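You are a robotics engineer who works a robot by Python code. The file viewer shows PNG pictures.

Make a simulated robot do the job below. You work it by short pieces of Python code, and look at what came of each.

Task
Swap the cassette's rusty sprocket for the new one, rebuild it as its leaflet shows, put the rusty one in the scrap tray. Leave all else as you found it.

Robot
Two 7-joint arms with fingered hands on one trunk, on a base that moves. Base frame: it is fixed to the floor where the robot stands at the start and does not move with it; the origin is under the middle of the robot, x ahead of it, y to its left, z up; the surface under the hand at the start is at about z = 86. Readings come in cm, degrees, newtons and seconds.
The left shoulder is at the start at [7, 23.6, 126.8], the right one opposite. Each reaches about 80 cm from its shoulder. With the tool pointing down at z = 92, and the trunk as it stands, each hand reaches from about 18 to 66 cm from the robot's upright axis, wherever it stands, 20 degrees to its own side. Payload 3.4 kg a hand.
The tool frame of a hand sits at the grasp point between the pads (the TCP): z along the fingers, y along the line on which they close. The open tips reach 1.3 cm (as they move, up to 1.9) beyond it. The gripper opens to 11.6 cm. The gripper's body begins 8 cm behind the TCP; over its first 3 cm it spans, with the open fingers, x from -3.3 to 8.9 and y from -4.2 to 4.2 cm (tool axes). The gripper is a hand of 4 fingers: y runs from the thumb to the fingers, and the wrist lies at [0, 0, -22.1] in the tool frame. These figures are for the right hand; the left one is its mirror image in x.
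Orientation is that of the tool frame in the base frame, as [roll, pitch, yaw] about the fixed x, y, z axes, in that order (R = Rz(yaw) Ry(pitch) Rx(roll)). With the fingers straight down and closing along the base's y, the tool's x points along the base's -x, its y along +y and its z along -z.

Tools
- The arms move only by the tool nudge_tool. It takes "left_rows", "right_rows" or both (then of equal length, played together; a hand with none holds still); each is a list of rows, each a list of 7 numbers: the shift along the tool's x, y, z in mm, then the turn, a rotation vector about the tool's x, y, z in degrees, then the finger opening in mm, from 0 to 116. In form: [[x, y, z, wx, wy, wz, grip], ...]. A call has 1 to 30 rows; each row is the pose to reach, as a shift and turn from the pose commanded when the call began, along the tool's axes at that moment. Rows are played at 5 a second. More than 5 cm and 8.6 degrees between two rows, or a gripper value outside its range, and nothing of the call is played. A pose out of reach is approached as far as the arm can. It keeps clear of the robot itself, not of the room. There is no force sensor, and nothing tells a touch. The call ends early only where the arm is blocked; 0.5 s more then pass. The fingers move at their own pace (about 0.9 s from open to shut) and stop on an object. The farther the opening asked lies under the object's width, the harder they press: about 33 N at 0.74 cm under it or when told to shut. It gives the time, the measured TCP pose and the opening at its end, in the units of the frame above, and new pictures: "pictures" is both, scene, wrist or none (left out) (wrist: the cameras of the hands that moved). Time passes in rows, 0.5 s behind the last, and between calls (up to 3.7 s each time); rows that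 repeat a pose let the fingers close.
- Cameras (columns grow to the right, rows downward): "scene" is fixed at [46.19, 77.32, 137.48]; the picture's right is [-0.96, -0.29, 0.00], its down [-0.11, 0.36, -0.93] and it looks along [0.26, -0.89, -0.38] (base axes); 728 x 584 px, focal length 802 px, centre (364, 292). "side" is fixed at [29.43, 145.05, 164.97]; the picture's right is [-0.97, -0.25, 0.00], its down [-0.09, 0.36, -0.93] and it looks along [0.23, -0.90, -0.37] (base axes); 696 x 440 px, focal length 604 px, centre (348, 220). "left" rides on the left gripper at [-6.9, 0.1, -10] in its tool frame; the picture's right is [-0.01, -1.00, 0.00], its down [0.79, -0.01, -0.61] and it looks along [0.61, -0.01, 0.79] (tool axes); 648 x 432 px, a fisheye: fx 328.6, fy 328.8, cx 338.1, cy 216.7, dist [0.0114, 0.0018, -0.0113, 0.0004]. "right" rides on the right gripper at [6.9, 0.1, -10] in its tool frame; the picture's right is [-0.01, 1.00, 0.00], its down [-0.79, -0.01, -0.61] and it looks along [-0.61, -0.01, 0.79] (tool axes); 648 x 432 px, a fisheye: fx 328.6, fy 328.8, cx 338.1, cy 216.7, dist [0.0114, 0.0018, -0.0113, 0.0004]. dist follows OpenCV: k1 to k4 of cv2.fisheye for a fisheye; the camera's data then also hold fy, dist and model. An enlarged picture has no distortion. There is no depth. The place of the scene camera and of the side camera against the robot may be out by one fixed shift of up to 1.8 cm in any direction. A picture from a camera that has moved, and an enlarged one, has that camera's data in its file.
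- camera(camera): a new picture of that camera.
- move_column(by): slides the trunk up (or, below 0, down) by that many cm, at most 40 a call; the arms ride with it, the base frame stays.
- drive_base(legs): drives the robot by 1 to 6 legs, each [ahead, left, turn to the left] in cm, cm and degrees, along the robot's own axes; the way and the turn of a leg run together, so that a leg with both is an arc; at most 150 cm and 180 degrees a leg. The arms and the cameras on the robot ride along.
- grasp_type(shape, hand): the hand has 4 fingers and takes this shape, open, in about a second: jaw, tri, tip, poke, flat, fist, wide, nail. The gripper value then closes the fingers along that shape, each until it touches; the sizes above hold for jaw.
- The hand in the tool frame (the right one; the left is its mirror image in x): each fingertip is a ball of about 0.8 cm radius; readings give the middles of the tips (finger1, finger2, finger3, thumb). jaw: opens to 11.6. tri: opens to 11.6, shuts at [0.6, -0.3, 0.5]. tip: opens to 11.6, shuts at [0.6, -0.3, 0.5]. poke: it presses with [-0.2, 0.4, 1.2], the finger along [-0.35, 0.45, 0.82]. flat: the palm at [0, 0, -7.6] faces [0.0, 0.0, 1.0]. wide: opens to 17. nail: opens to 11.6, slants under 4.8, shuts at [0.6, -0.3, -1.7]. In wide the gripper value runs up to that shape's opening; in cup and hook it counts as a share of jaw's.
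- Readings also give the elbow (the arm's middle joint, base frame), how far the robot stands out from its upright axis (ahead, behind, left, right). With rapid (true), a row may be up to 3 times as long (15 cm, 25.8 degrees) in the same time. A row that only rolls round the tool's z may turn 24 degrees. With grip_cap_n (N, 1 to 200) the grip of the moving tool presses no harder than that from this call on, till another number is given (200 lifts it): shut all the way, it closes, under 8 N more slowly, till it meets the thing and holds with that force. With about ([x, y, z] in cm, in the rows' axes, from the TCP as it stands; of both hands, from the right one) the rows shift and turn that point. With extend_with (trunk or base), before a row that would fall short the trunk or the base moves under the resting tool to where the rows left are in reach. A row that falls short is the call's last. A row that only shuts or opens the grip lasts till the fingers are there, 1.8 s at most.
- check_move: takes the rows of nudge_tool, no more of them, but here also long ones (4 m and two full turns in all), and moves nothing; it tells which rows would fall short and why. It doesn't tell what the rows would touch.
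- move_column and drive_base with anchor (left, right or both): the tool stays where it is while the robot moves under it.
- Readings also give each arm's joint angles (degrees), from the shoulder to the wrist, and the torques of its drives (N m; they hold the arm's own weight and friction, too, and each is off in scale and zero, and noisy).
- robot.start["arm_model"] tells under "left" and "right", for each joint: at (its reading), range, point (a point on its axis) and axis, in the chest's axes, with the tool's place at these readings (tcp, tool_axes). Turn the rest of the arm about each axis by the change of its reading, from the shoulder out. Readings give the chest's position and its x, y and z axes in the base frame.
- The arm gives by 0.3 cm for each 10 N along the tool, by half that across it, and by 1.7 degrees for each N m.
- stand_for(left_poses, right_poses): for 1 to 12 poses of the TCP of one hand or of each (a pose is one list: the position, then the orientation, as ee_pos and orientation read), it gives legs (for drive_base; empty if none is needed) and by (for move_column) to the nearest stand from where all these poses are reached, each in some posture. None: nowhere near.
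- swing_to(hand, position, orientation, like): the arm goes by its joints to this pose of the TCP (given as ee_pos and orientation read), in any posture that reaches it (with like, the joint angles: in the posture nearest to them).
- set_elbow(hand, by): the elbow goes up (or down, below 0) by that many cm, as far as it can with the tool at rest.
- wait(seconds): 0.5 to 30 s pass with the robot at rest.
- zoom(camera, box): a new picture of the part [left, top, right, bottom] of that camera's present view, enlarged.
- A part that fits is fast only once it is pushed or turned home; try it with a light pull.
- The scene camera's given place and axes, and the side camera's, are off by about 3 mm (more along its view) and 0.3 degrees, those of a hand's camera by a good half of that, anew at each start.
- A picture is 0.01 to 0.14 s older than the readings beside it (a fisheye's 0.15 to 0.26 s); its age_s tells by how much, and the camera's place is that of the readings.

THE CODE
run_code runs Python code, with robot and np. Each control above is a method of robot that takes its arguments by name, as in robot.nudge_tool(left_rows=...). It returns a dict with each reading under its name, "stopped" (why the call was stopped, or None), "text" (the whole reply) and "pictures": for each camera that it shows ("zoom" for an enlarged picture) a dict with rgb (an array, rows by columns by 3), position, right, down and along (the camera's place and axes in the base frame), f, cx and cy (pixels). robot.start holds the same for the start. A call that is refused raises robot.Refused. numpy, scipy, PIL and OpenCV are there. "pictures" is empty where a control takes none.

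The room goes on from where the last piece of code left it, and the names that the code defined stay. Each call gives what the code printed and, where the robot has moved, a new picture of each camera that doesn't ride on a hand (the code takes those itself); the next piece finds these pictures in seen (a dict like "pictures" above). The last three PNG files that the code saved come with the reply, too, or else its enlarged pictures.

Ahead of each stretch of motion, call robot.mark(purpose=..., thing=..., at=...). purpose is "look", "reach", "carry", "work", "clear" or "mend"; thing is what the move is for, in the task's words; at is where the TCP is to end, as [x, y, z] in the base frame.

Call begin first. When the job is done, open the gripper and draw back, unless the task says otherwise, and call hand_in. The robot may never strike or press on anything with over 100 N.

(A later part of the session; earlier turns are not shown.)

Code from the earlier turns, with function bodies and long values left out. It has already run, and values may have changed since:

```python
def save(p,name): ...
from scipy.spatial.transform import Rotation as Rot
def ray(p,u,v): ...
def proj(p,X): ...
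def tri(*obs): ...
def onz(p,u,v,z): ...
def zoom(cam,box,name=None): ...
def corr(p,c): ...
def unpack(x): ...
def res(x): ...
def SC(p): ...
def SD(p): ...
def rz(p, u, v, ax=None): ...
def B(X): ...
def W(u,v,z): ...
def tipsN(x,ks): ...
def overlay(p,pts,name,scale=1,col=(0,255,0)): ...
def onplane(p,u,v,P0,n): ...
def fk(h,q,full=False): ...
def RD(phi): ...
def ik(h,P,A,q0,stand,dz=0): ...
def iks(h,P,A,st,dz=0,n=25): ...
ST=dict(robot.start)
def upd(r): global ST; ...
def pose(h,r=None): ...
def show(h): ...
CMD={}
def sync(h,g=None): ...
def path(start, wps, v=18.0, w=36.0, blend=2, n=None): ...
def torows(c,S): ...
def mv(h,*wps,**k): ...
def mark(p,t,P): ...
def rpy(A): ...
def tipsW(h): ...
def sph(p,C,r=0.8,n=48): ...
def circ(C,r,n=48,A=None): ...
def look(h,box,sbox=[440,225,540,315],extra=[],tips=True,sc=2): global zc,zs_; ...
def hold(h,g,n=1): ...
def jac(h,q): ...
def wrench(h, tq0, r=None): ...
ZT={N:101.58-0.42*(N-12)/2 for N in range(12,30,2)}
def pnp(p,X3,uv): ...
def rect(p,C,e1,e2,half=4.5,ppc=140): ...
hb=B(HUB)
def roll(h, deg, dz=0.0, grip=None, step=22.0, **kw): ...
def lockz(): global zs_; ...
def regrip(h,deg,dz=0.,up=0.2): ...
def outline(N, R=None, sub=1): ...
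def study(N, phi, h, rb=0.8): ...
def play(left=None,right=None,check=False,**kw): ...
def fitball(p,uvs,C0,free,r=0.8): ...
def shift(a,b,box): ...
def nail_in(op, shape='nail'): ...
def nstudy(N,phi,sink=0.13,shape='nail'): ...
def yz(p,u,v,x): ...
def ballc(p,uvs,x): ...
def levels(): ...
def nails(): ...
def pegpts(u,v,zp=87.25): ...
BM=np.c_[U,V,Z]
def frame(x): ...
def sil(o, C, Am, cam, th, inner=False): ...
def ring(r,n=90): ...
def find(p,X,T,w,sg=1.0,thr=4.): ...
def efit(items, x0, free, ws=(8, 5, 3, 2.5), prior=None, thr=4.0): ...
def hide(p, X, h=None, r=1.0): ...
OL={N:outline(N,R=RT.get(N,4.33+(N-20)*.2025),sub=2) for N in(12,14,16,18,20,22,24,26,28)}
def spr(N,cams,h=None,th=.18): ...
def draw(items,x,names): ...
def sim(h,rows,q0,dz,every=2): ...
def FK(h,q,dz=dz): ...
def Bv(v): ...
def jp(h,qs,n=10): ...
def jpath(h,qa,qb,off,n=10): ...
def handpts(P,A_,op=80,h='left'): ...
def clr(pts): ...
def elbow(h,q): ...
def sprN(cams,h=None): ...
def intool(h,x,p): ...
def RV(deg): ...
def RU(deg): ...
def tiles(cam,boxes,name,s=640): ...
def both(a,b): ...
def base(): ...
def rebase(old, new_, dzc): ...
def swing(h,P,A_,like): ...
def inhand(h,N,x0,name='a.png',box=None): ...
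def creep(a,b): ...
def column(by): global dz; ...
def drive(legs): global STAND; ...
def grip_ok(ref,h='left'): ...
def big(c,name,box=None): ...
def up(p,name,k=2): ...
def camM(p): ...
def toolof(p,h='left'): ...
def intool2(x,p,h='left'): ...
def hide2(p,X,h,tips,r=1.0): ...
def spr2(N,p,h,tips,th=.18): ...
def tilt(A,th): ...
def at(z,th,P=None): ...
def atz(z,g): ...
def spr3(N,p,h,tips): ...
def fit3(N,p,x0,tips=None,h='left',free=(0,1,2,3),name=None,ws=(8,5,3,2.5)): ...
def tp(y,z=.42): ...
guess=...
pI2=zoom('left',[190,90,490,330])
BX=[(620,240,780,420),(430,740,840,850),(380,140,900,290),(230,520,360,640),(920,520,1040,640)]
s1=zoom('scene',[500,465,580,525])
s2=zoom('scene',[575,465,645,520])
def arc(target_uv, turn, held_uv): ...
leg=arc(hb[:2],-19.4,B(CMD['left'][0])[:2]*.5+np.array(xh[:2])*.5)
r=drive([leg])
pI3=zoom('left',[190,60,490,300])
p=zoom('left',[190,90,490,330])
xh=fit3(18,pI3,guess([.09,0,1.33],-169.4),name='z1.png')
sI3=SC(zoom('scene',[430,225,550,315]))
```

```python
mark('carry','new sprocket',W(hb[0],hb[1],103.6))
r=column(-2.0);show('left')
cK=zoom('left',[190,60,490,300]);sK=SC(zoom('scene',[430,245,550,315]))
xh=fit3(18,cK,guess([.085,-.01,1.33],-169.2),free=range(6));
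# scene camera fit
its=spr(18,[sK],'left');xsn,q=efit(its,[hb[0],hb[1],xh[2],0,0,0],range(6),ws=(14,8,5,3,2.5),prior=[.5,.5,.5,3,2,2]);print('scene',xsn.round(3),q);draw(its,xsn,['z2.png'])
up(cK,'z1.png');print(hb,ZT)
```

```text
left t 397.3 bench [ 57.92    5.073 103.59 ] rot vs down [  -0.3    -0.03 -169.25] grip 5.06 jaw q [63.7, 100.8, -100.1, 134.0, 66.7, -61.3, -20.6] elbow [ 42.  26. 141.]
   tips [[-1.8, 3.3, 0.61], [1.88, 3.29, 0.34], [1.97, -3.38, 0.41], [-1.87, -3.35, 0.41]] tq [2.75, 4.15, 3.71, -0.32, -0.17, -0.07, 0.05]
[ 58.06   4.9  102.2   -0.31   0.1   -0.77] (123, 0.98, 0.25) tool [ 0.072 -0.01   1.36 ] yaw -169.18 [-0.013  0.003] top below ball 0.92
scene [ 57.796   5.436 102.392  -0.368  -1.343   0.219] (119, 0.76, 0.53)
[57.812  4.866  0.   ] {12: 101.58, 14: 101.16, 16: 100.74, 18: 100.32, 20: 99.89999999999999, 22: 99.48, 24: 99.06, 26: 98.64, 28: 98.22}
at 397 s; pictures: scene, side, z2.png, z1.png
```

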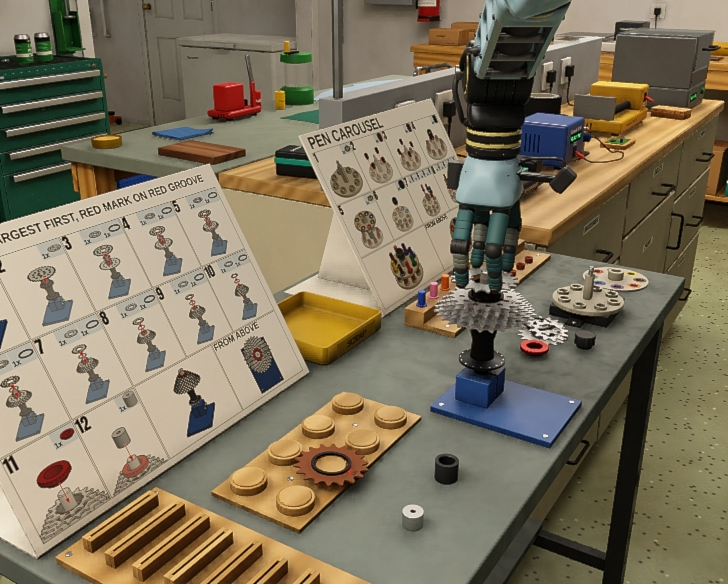

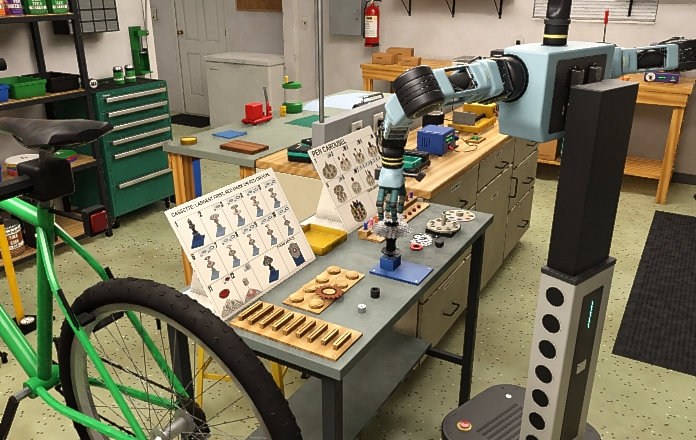

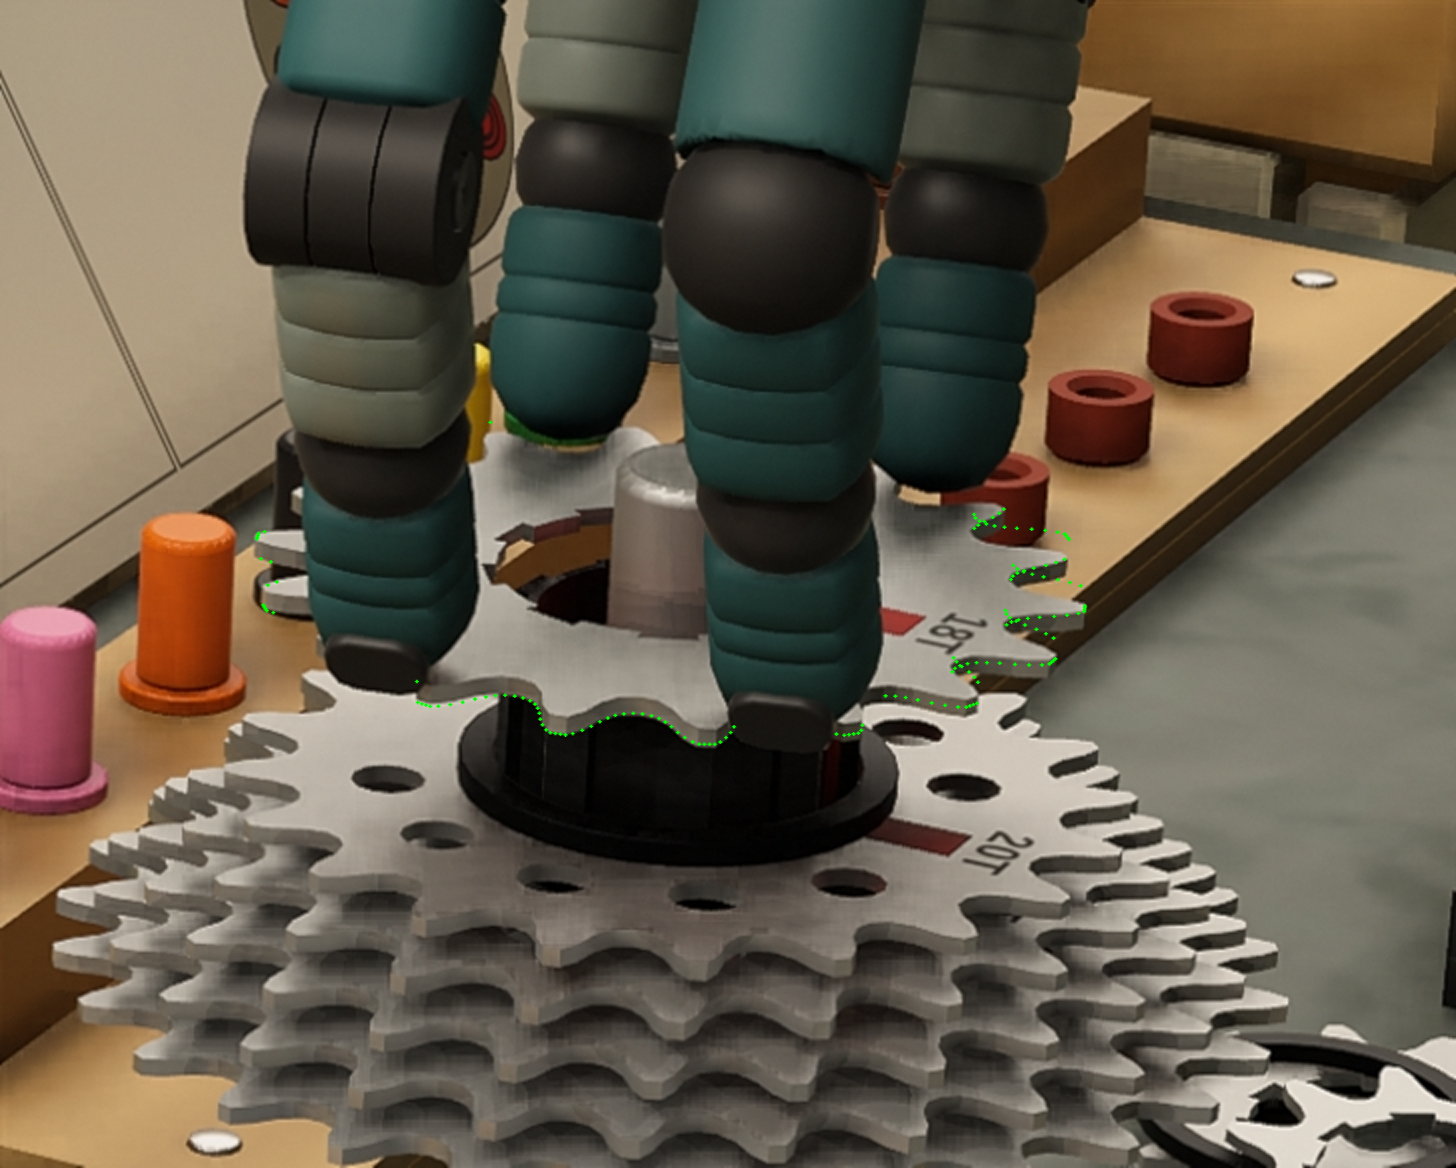

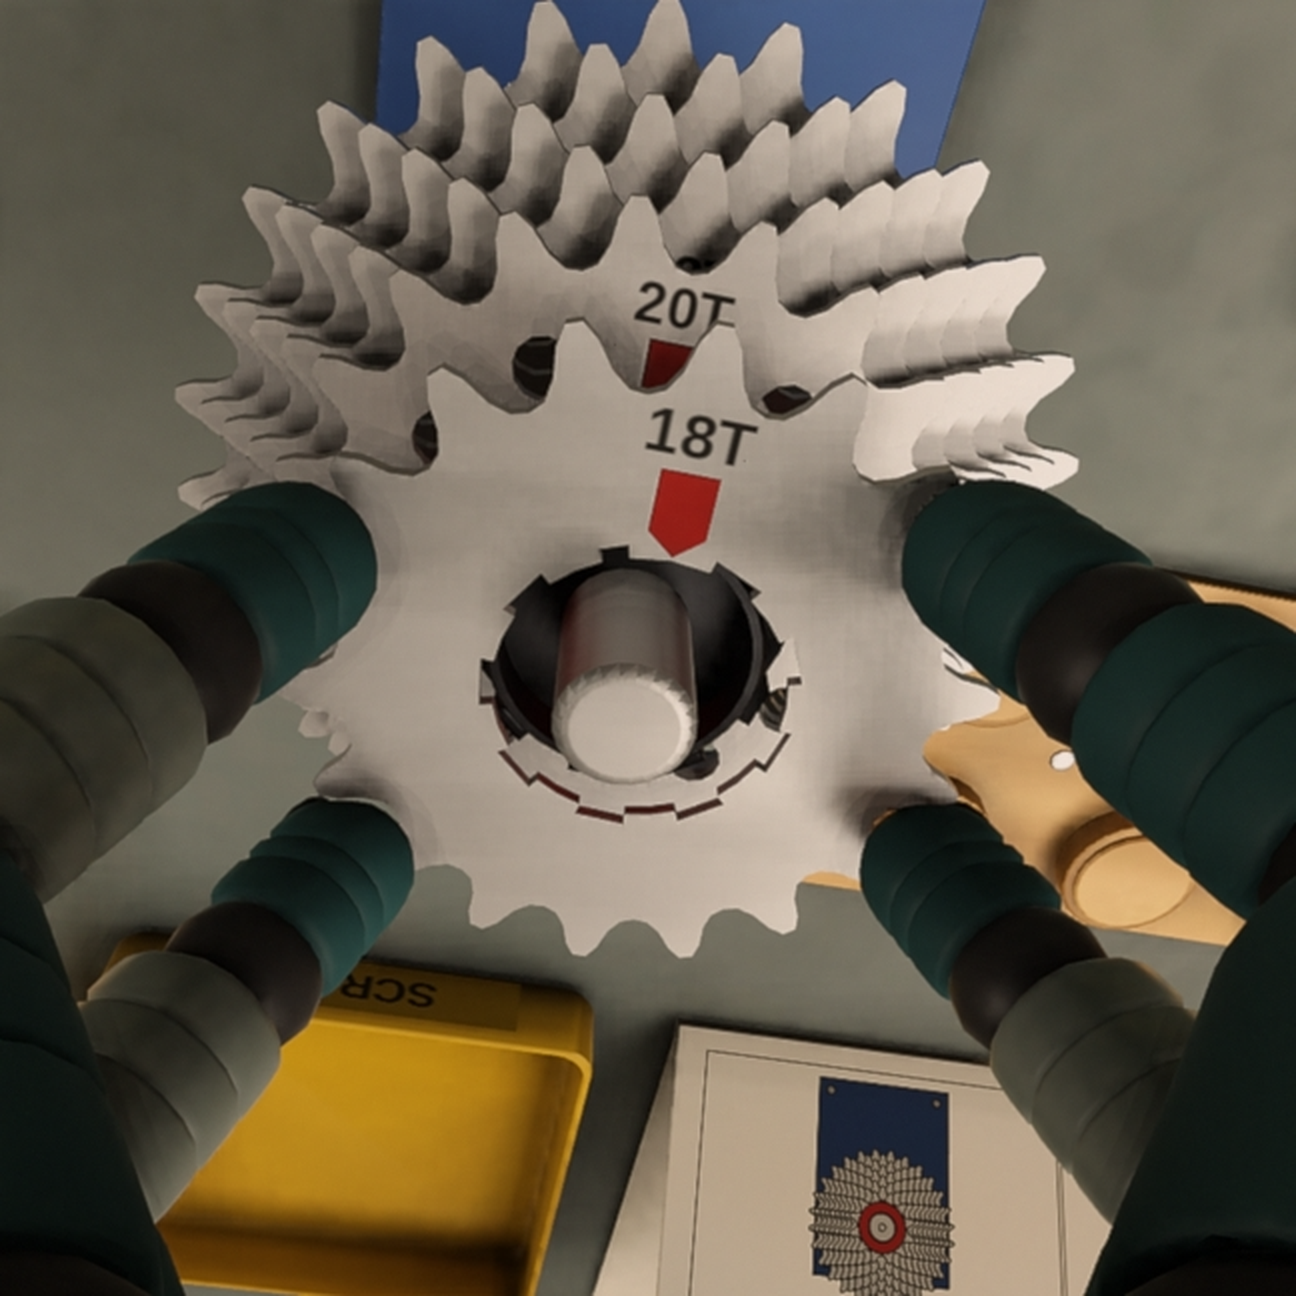

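```python
def inpoly(o,pts):
    # star-shaped outline test by radius over angle
    a=np.arctan2(o[:,1],o[:,0]);i=np.argsort(a);r=np.hypot(*o.T)[i]
    return np.hypot(*pts.T)<np.interp(np.arctan2(pts[:,1],pts[:,0]),a[i],r,period=2*np.pi)+0.03
def covered(p,X,plates):
    o=np.array(p['position']);m=np.zeros(len(X),bool)
    for N,C,Am in plates:
        for dzz in (0,-.18):
            n=Am[:,2];t=((C+dzz*n-o)@n)/((X-o)@n);Y=(o+(X-o)*t[:,None]-C)@Am[:,:2]
            m|=(t<0.999)&(inpoly(OL[N],Y) if N in OL else np.hypot(*Y.T)<N)
    return m
def cass(p,Ns,h,tips,extra=[]):
    # x: pose of the cassette, as the top centre of the 20T
    def it(x):
        C,Am=frame(x);out=[];pl=list(extra)
        for N in Ns:
            Cn=C+Am[:,2]*(ZT[N]-ZT[20]);X,T=sil(OL[N],Cn,Am,p,0.);X2,_=sil(OL[N],Cn,Am,p,.18)
            if N<28: m=np.linalg.norm(X-X2,axis=1)<.05
            else: X=X2;m=np.ones(len(X),bool)
            if N<28: X=X2;m=np.ones(len(X),bool)
            m&=~covered(p,X,pl)
            if h: m&=(hide2(p,X,h,tips) if p.get('hand') else hide(p,X,h))
            out.append((p,X,T,m));pl.append((N,Cn,Am))
        return out
    return it
def drawall(it,x,name):
    o=it(x);overlay(o[0][0],np.vstack([X[m] for p,X,T,m in o]),name,2)
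cK['hand']=True
tips=ST['left_fingertips'];held=[(18,)+frame(xh),(2.1,)+frame([hb[0],hb[1],100.14,0,0,0])]
Ns=[20,22,24,26,28]
itc=cass(cK,Ns,'left',tips,held);xc,q=efit(itc,[hb[0]+.1,hb[1]-.15,99.8,0,0,0],range(6),ws=(12,8,5,3,2.5,2),prior=[.5,.5,.5,3,1,1]);print('hand',xc.round(3),q);drawall(itc,xc,'z1.png')
its=cass(sK,Ns,'left',tips,held+[(1.75,)+frame([hb[0],hb[1],z,0,0,0]) for z in (100.5,101,101.5)]);xcs,q=efit(its,[hb[0],hb[1],99.9,0,0,0],[0,2,3],ws=(5,3,2.5,2));print('scene',xcs.round(3),q);drawall(its,xcs,'z2.png')
```

```text
hand [57.948  4.703 99.877 -0.165 -0.013  0.421] (722, 0.87, 0.44)
scene [57.818  4.866 99.876 -0.035  0.     0.   ] (1136, 0.83, 0.52)
at 397 s; pictures: z1.png, z2.png
```

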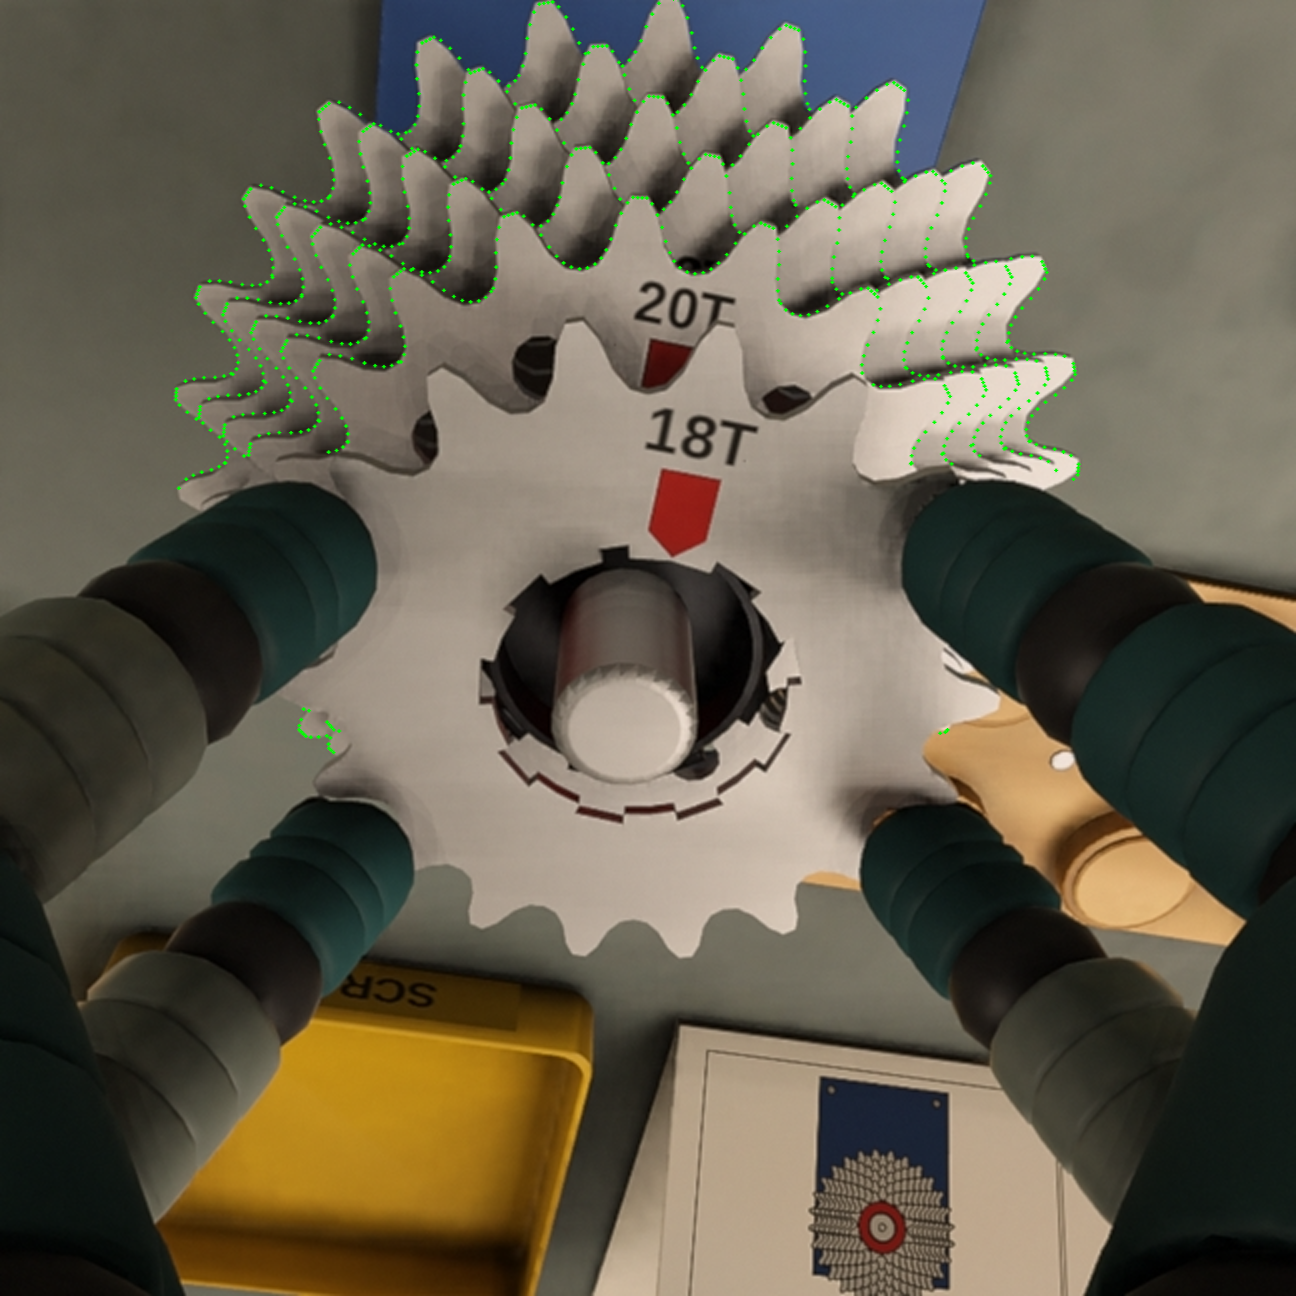

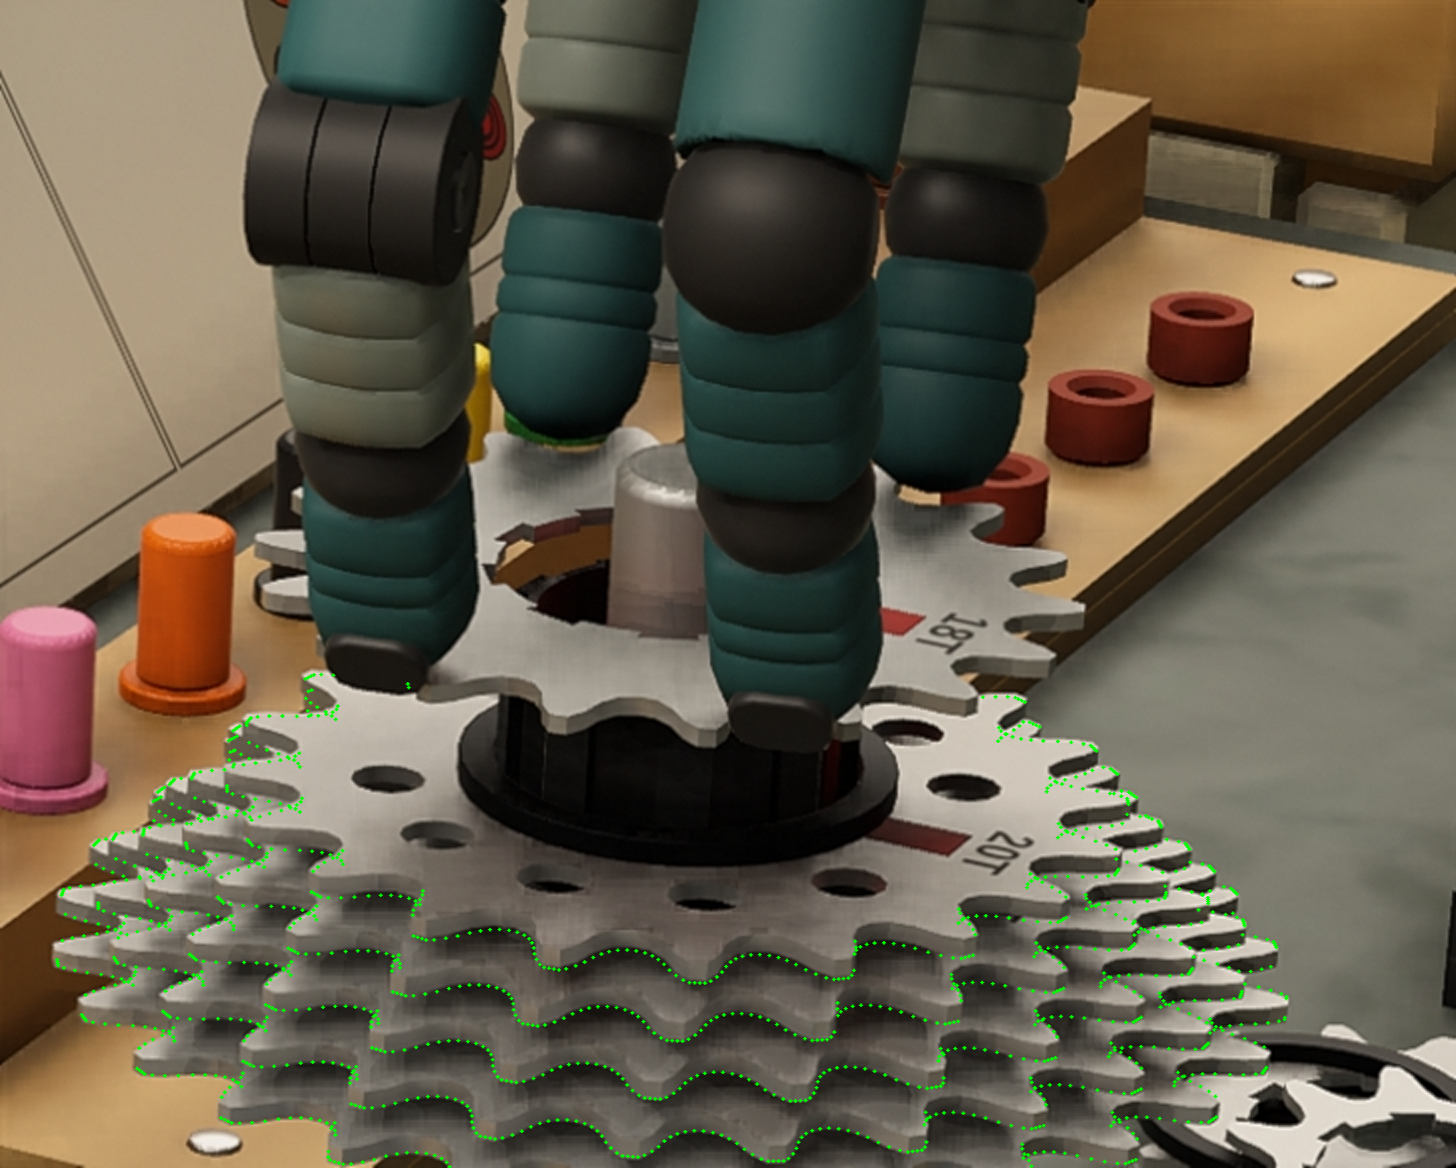

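```python
def relcam(p,xc):
    # the camera moved so that the cassette fit xc lands on its true place
    C,Am=frame(xc);C0,A0_=frame([hb[0],hb[1],ZT[20],0,0,0]);R=A0_@Am.T;q=dict(p)
    for k in('right','down','along'): q[k]=R@np.array(p[k])
    q['position']=C0+R@(np.array(p['position'])-C);return q
def measure(N,Ns,x0,h='left',box=[190,60,490,300],sbox=[430,245,550,315],names=('z1.png','z2.png'),xc0=None,pics=None):
    global cK,sK,xc
    if pics is None: cK=zoom(h,box);sK=SC(zoom('scene',sbox));cK['hand']=True
    tips=ST[h+'_fingertips']
    it=spr3(N,cK,h,tips);x,q=efit(it,x0,[0,1,2,3],ws=(12,8,5,3,2.5),prior=[.5,.5,.5,3,2,2]);print('held raw',x.round(3),q,'tool',intool2(x,cK,h)[0].round(3))
    top=ZT[Ns[0]]+.24
    itc=cass(cK,Ns,h,tips,[(N,)+frame(x),(2.1,)+frame([hb[0],hb[1],top,0,0,0])]);xc,q=efit(itc,[hb[0],hb[1],99.88,0,0,0] if xc0 is None else xc0,[0,1,2,3],ws=(16,10,6,4,3,2.5,2));print('cassette',xc.round(3),q)
    c2=relcam(cK,xc);xr=x.copy();xr[:4]+=np.array([hb[0],hb[1],ZT[20],0])-xc[:4]
    print('hand only: du dv %.3f %.3f z %.3f yaw %.2f'%(xr[0]-hb[0],xr[1]-hb[1],xr[2],xr[3]))
    def both_(x):
        C,Am=frame(x);X,T=sil(OL[N],C,Am,sK,.18);return spr3(N,c2,h,tips)(x)+[(sK,X,T,hide(sK,X,h))]
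    xj,q=efit(both_,xr,[0,1,2,3],ws=(5,3,2.5,2));print('joint:     du dv %.3f %.3f z %.3f yaw %.2f'%(xj[0]-hb[0],xj[1]-hb[1],xj[2],xj[3]),q)
    xj6,q=efit(both_,xj,range(6),ws=(3,2.5,2),prior=[.5,.5,.5,3,2,2]);print('joint 6:   du dv %.3f %.3f z %.3f yaw %.2f tilt %.2f %.2f'%(xj6[0]-hb[0],xj6[1]-hb[1],*xj6[2:]),q)
    draw(both_,xj6,names);return xj6
xj=measure(18,[20,22,24,26,28],list(xh[:4])+[0,0],pics=True,xc0=list(xc[:4])+[0,0])
```

```text
held raw [ 58.082   4.903 102.215  -0.258   0.      0.   ] (121, 0.97, 0.27) tool [ 0.097 -0.008  1.348]
cassette [57.943  4.703 99.878 -0.137  0.     0.   ] (721, 0.85, 0.47)
hand only: du dv 0.139 0.200 z 102.238 yaw -0.12
joint:     du dv 0.105 0.183 z 102.290 yaw -0.01 (205, 0.93, 0.3)
joint 6:   du dv 0.110 0.183 z 102.285 yaw 0.01 tilt 0.22 0.10 (212, 0.92, 0.28)
at 397 s; pictures: z1.png, z2.png
```

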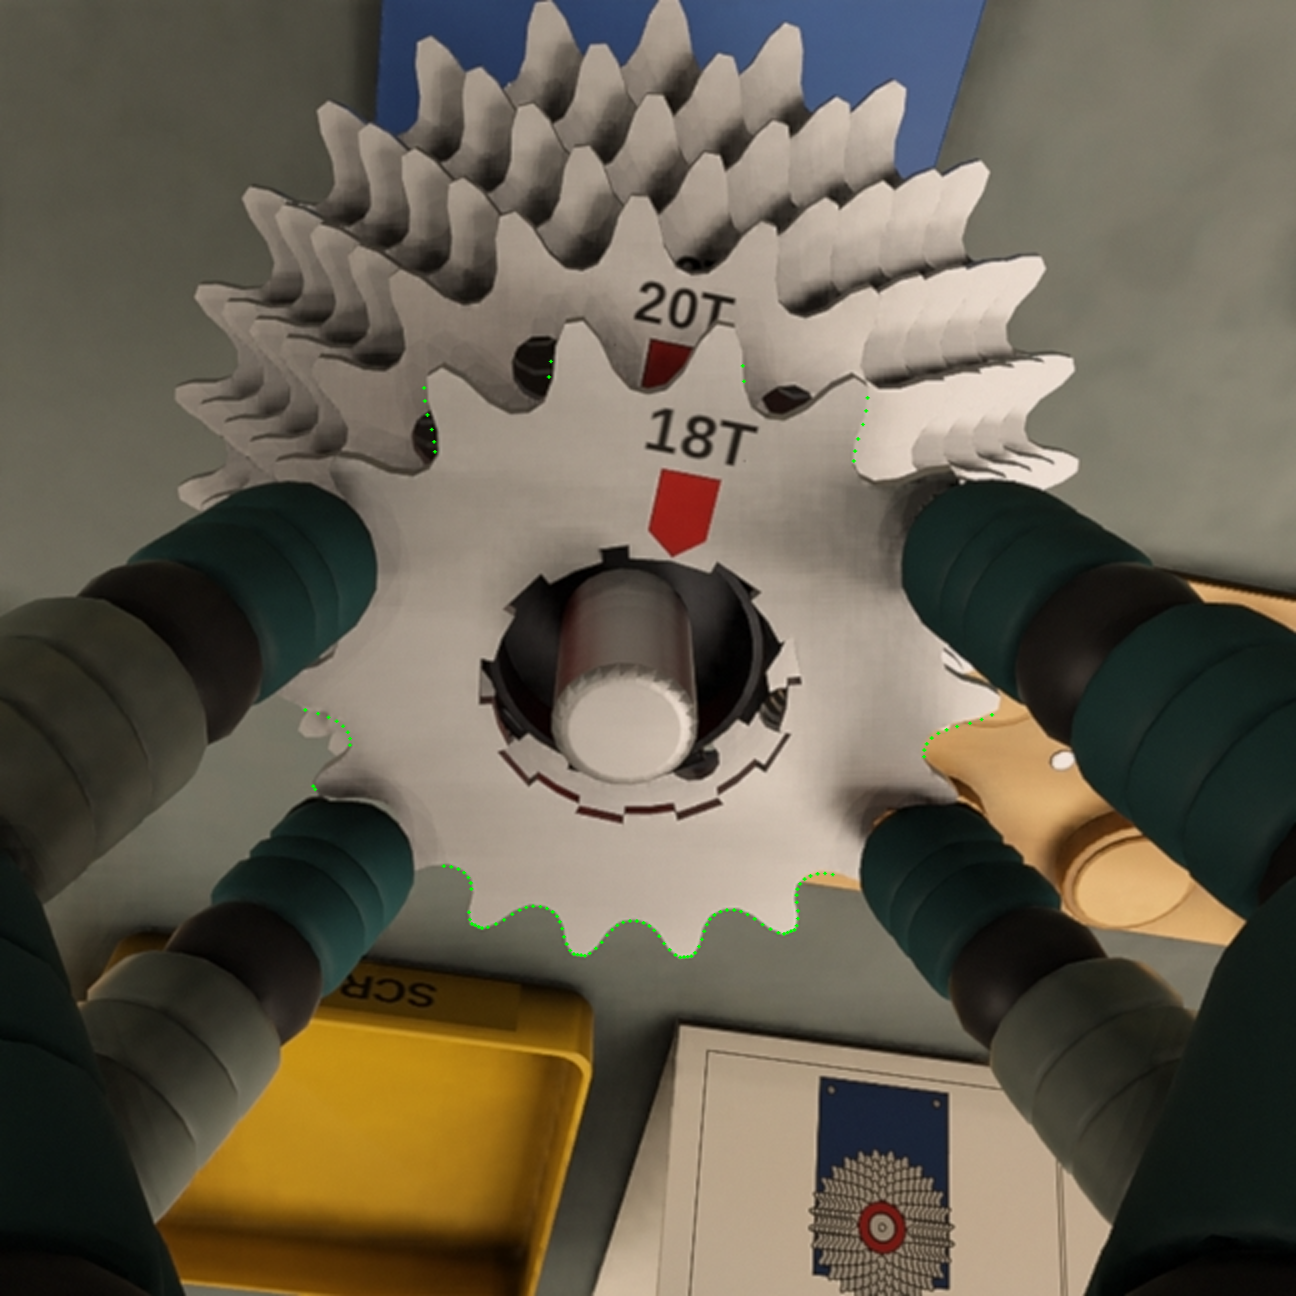

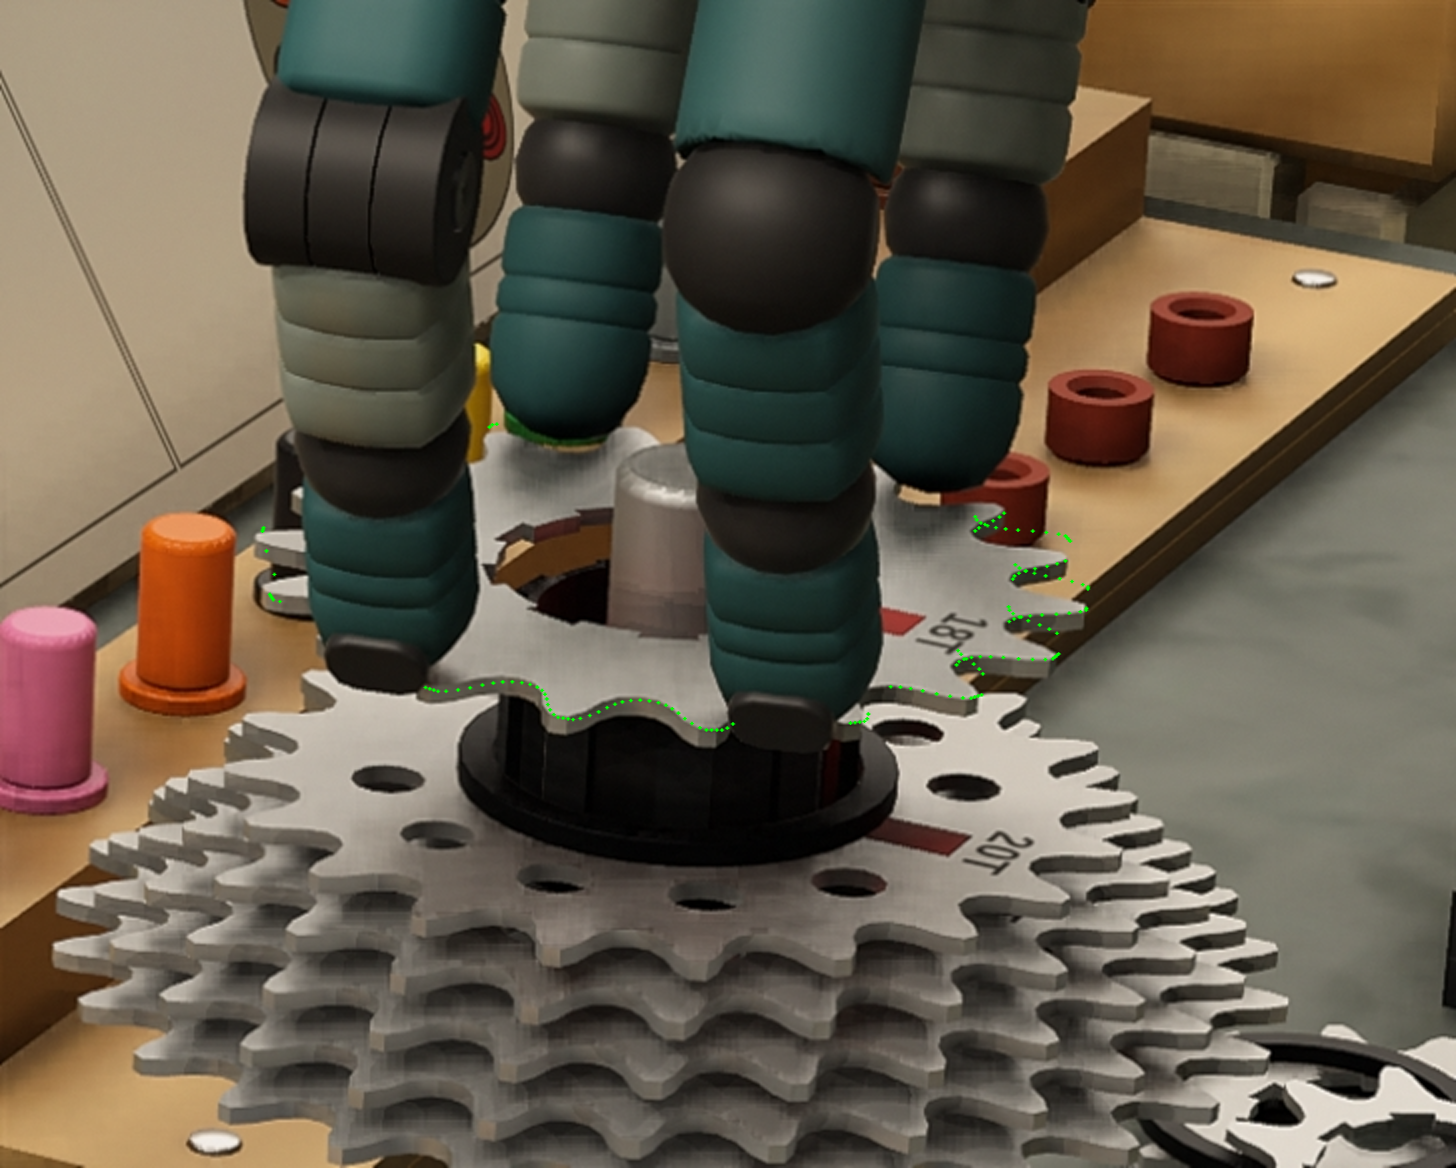

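```python
def sprS(N,p,h,occl=[]):
    def it(x):
        C,Am=frame(x);X,T=sil(OL[N],C,Am,p,0.);X2,_=sil(OL[N],C,Am,p,.18);side=np.linalg.norm(X-X2,axis=1)>.05
        m=hide(p,X,h)&~covered(p,X,occl);m2=side&hide(p,X2,h)&~covered(p,X2+0.06*(X2-C)/np.linalg.norm(X2-C,axis=1)[:,None],[(N,C+Am[:,2]*0,Am)]+occl)
        return [(p,np.r_[X,X2],np.r_[T,T],np.r_[m,m2])]
    return it
def measure(N,Ns,x0,h='left',box=[190,60,490,300],sbox=[430,245,550,315],names=('z1.png','z2.png'),xc0=None,pics=None):
    global cK,sK,xc
    if pics is None: cK=zoom(h,box);sK=SC(zoom('scene',sbox));cK['hand']=True
    tips=ST[h+'_fingertips']
    it=spr3(N,cK,h,tips);x,q=efit(it,x0,[0,1,2,3],ws=(12,8,5,3,2.5),prior=[.5,.5,.5,3,2,2]);print('held raw',x.round(3),q,'tool',intool2(x,cK,h)[0].round(3))
    top=ZT[Ns[0]]+.24
    itc=cass(cK,Ns,h,tips,[(N,)+frame(x),(2.1,)+frame([hb[0],hb[1],top,0,0,0])]);xc,q=efit(itc,[hb[0],hb[1],99.88,0,0,0] if xc0 is None else xc0,[0,1,2,3],ws=(16,10,6,4,3,2.5,2));print('cassette',xc.round(3),q)
    c2=relcam(cK,xc);xr=x.copy();xr[:4]+=np.array([hb[0],hb[1],ZT[20]-.022,0])-xc[:4]
    c2['position']=c2['position']-[0,0,.022]
    print('hand only: du dv %.3f %.3f z %.3f yaw %.2f'%(xr[0]-hb[0],xr[1]-hb[1],xr[2],xr[3]))
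    both_=lambda x: spr3(N,c2,h,tips)(x)+sprS(N,sK,h)(x)
    best=None
    for dzz in (0,-.07,.07,-.14):
        x1=xr.copy();d=W(*xr[:3])-c2['position'];x1[:3]+=B(d)*dzz/d[2]
        xj,q=efit(both_,x1,[0,1,2,3],ws=(4,3,2.5,2))
        if best is None or q[0]*q[1]>best[1][0]*best[1][1]: best=(xj,q)
    xj,q=best;print('joint:     du dv %.3f %.3f z %.3f yaw %.2f'%(xj[0]-hb[0],xj[1]-hb[1],xj[2],xj[3]),q)
    xj6,q=efit(both_,xj,range(6),ws=(3,2.5,2),prior=[.5,.5,.5,3,2,2]);print('joint 6:   du dv %.3f %.3f z %.3f yaw %.2f tilt %.2f %.2f'%(xj6[0]-hb[0],xj6[1]-hb[1],*xj6[2:]),q)
    draw(both_,xj6,names);return xj6
xj=measure(18,[20,22,24,26,28],list(xh[:4])+[0,0],pics=True,xc0=list(xc[:4])+[0,0],names=(None,'z2.png'))
```

```text
held raw [ 58.082   4.903 102.215  -0.258   0.      0.   ] (121, 0.97, 0.27) tool [ 0.097 -0.008  1.348]
cassette [57.943  4.703 99.877 -0.133  0.     0.   ] (721, 0.85, 0.47)
hand only: du dv 0.139 0.200 z 102.217 yaw -0.12
joint:     du dv 0.134 0.187 z 102.130 yaw -0.58 (320, 0.81, 0.55)
joint 6:   du dv 0.144 0.205 z 102.155 yaw -0.17 tilt 0.08 -0.79 (372, 0.96, 0.28)
at 397 s; pictures: z2.png
```

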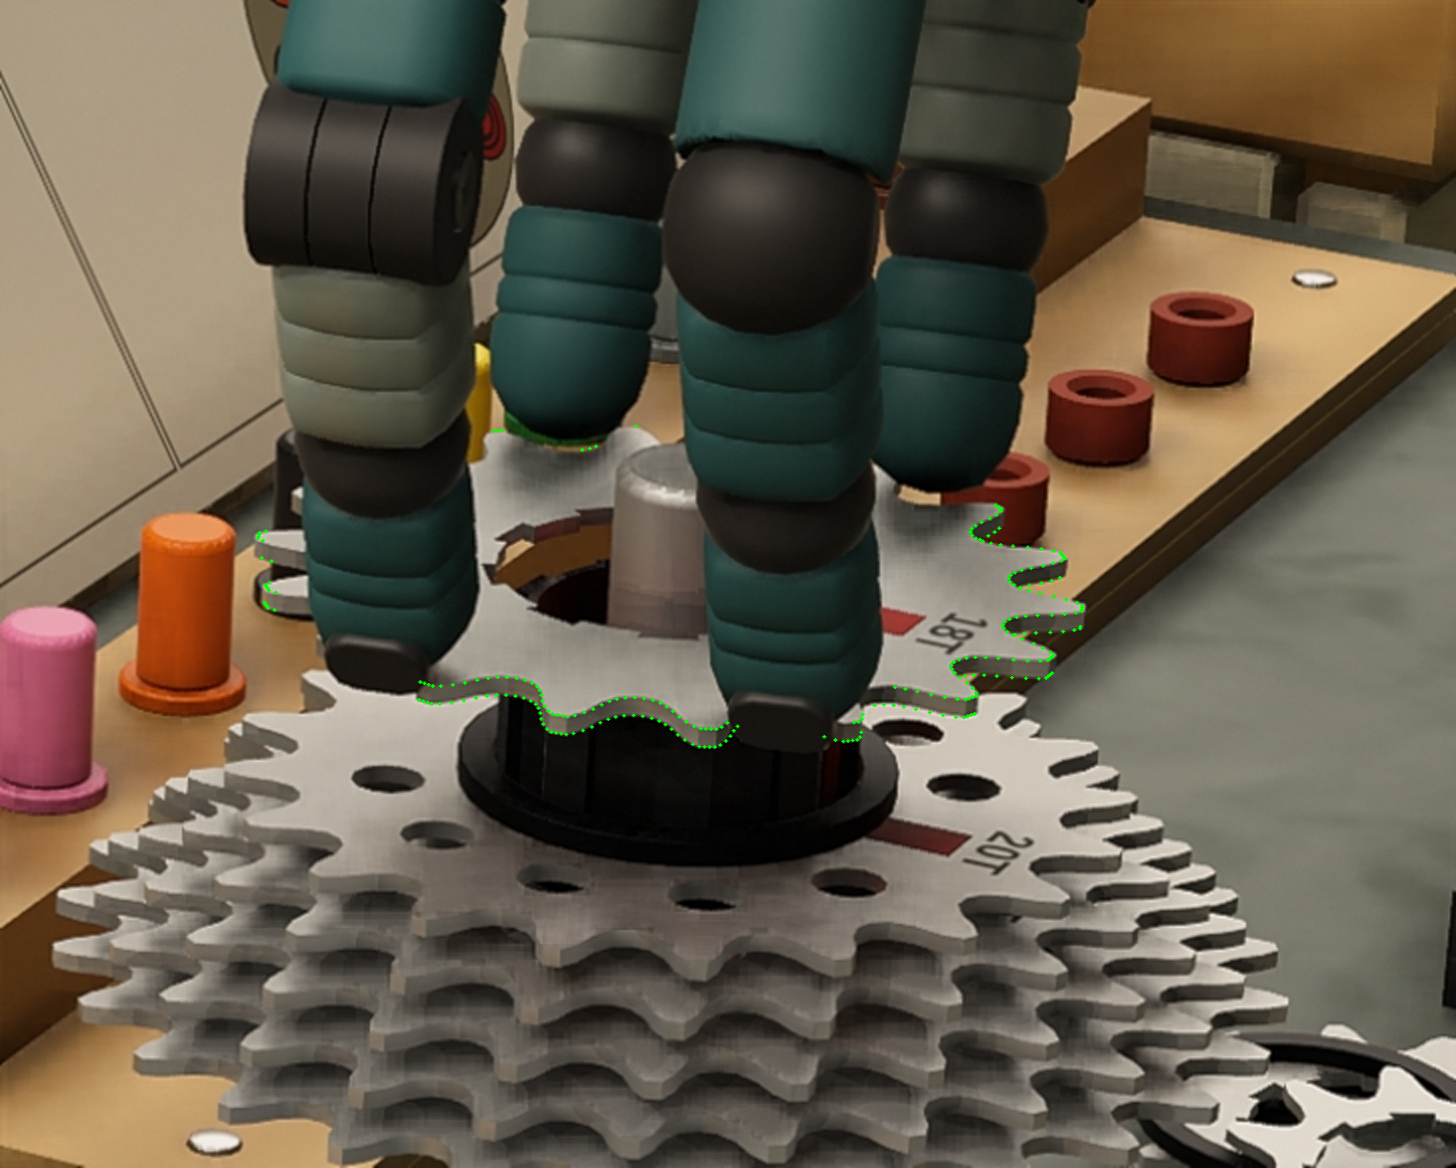

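```python
def fix(h,xj,z,k=1.,tilt=True,g=None):
    # the tool pose that puts the held part (fit xj) on the hub axis with its top at z
    c=CMD[h];C=W(*xj[:3]);R=BM@Rot.from_rotvec(-np.radians([xj[4]*tilt,xj[5]*tilt,xj[3]])).as_matrix()@BM.T
    C2=W(xj[0]+(hb[0]-xj[0])*k,xj[1]+(hb[1]-xj[1])*k,z)
    off=c[0]-C;off[:2]=0
    return [c[0]+(C2-C)+R@off-off,R@c[1],c[2] if g is None else g]
e=fix('left',xj,101.88);print(B(e[0]-CMD['left'][0]))
pa=mv('left',(e[0],e[1],0,.7),blend=2)
mark('carry','new sprocket',e[0])
r=play(left=pa,grip_cap_n=9)
xj=measure(18,[20,22,24,26,28],guess([.097,-.01,1.35],-169.2),xc0=list(xc[:4])+[0,0])
```

```text
[-0.125 -0.203 -0.275]
left t 398.4 bench [ 57.827   4.736 103.32 ] rot vs down [  -0.71   -0.36 -169.45] grip 5.06 jaw q [63.4, 100.0, -100.4, 133.6, 66.8, -61.0, -20.4] elbow [ 42.  26. 141.]
   tips [[-1.8, 3.3, 0.61], [1.88, 3.29, 0.34], [1.97, -3.38, 0.41], [-1.87, -3.35, 0.41]] tq [2.46, 3.92, 3.9, -0.44, -0.12, -0.04, 0.05]
   err(bench) [ 0.348 -0.166 -0.005] [-0.3  -0.27 -0.31]
held raw [ 58.01    4.661 101.937  -0.324   0.      0.   ] (119, 0.98, 0.26) tool [ 0.077 -0.007  1.353]
cassette [58.003  4.65  99.93  -0.149  0.     0.   ] (710, 0.86, 0.46)
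hand only: du dv 0.007 0.011 z 101.885 yaw -0.17
joint:     du dv -0.006 0.014 z 101.865 yaw -0.21 (377, 0.93, 0.27)
joint 6:   du dv -0.009 0.011 z 101.875 yaw -0.16 tilt -0.11 -0.30 (384, 0.98, 0.25)
at 398 s; pictures: scene, side, z1.png, z2.png
```

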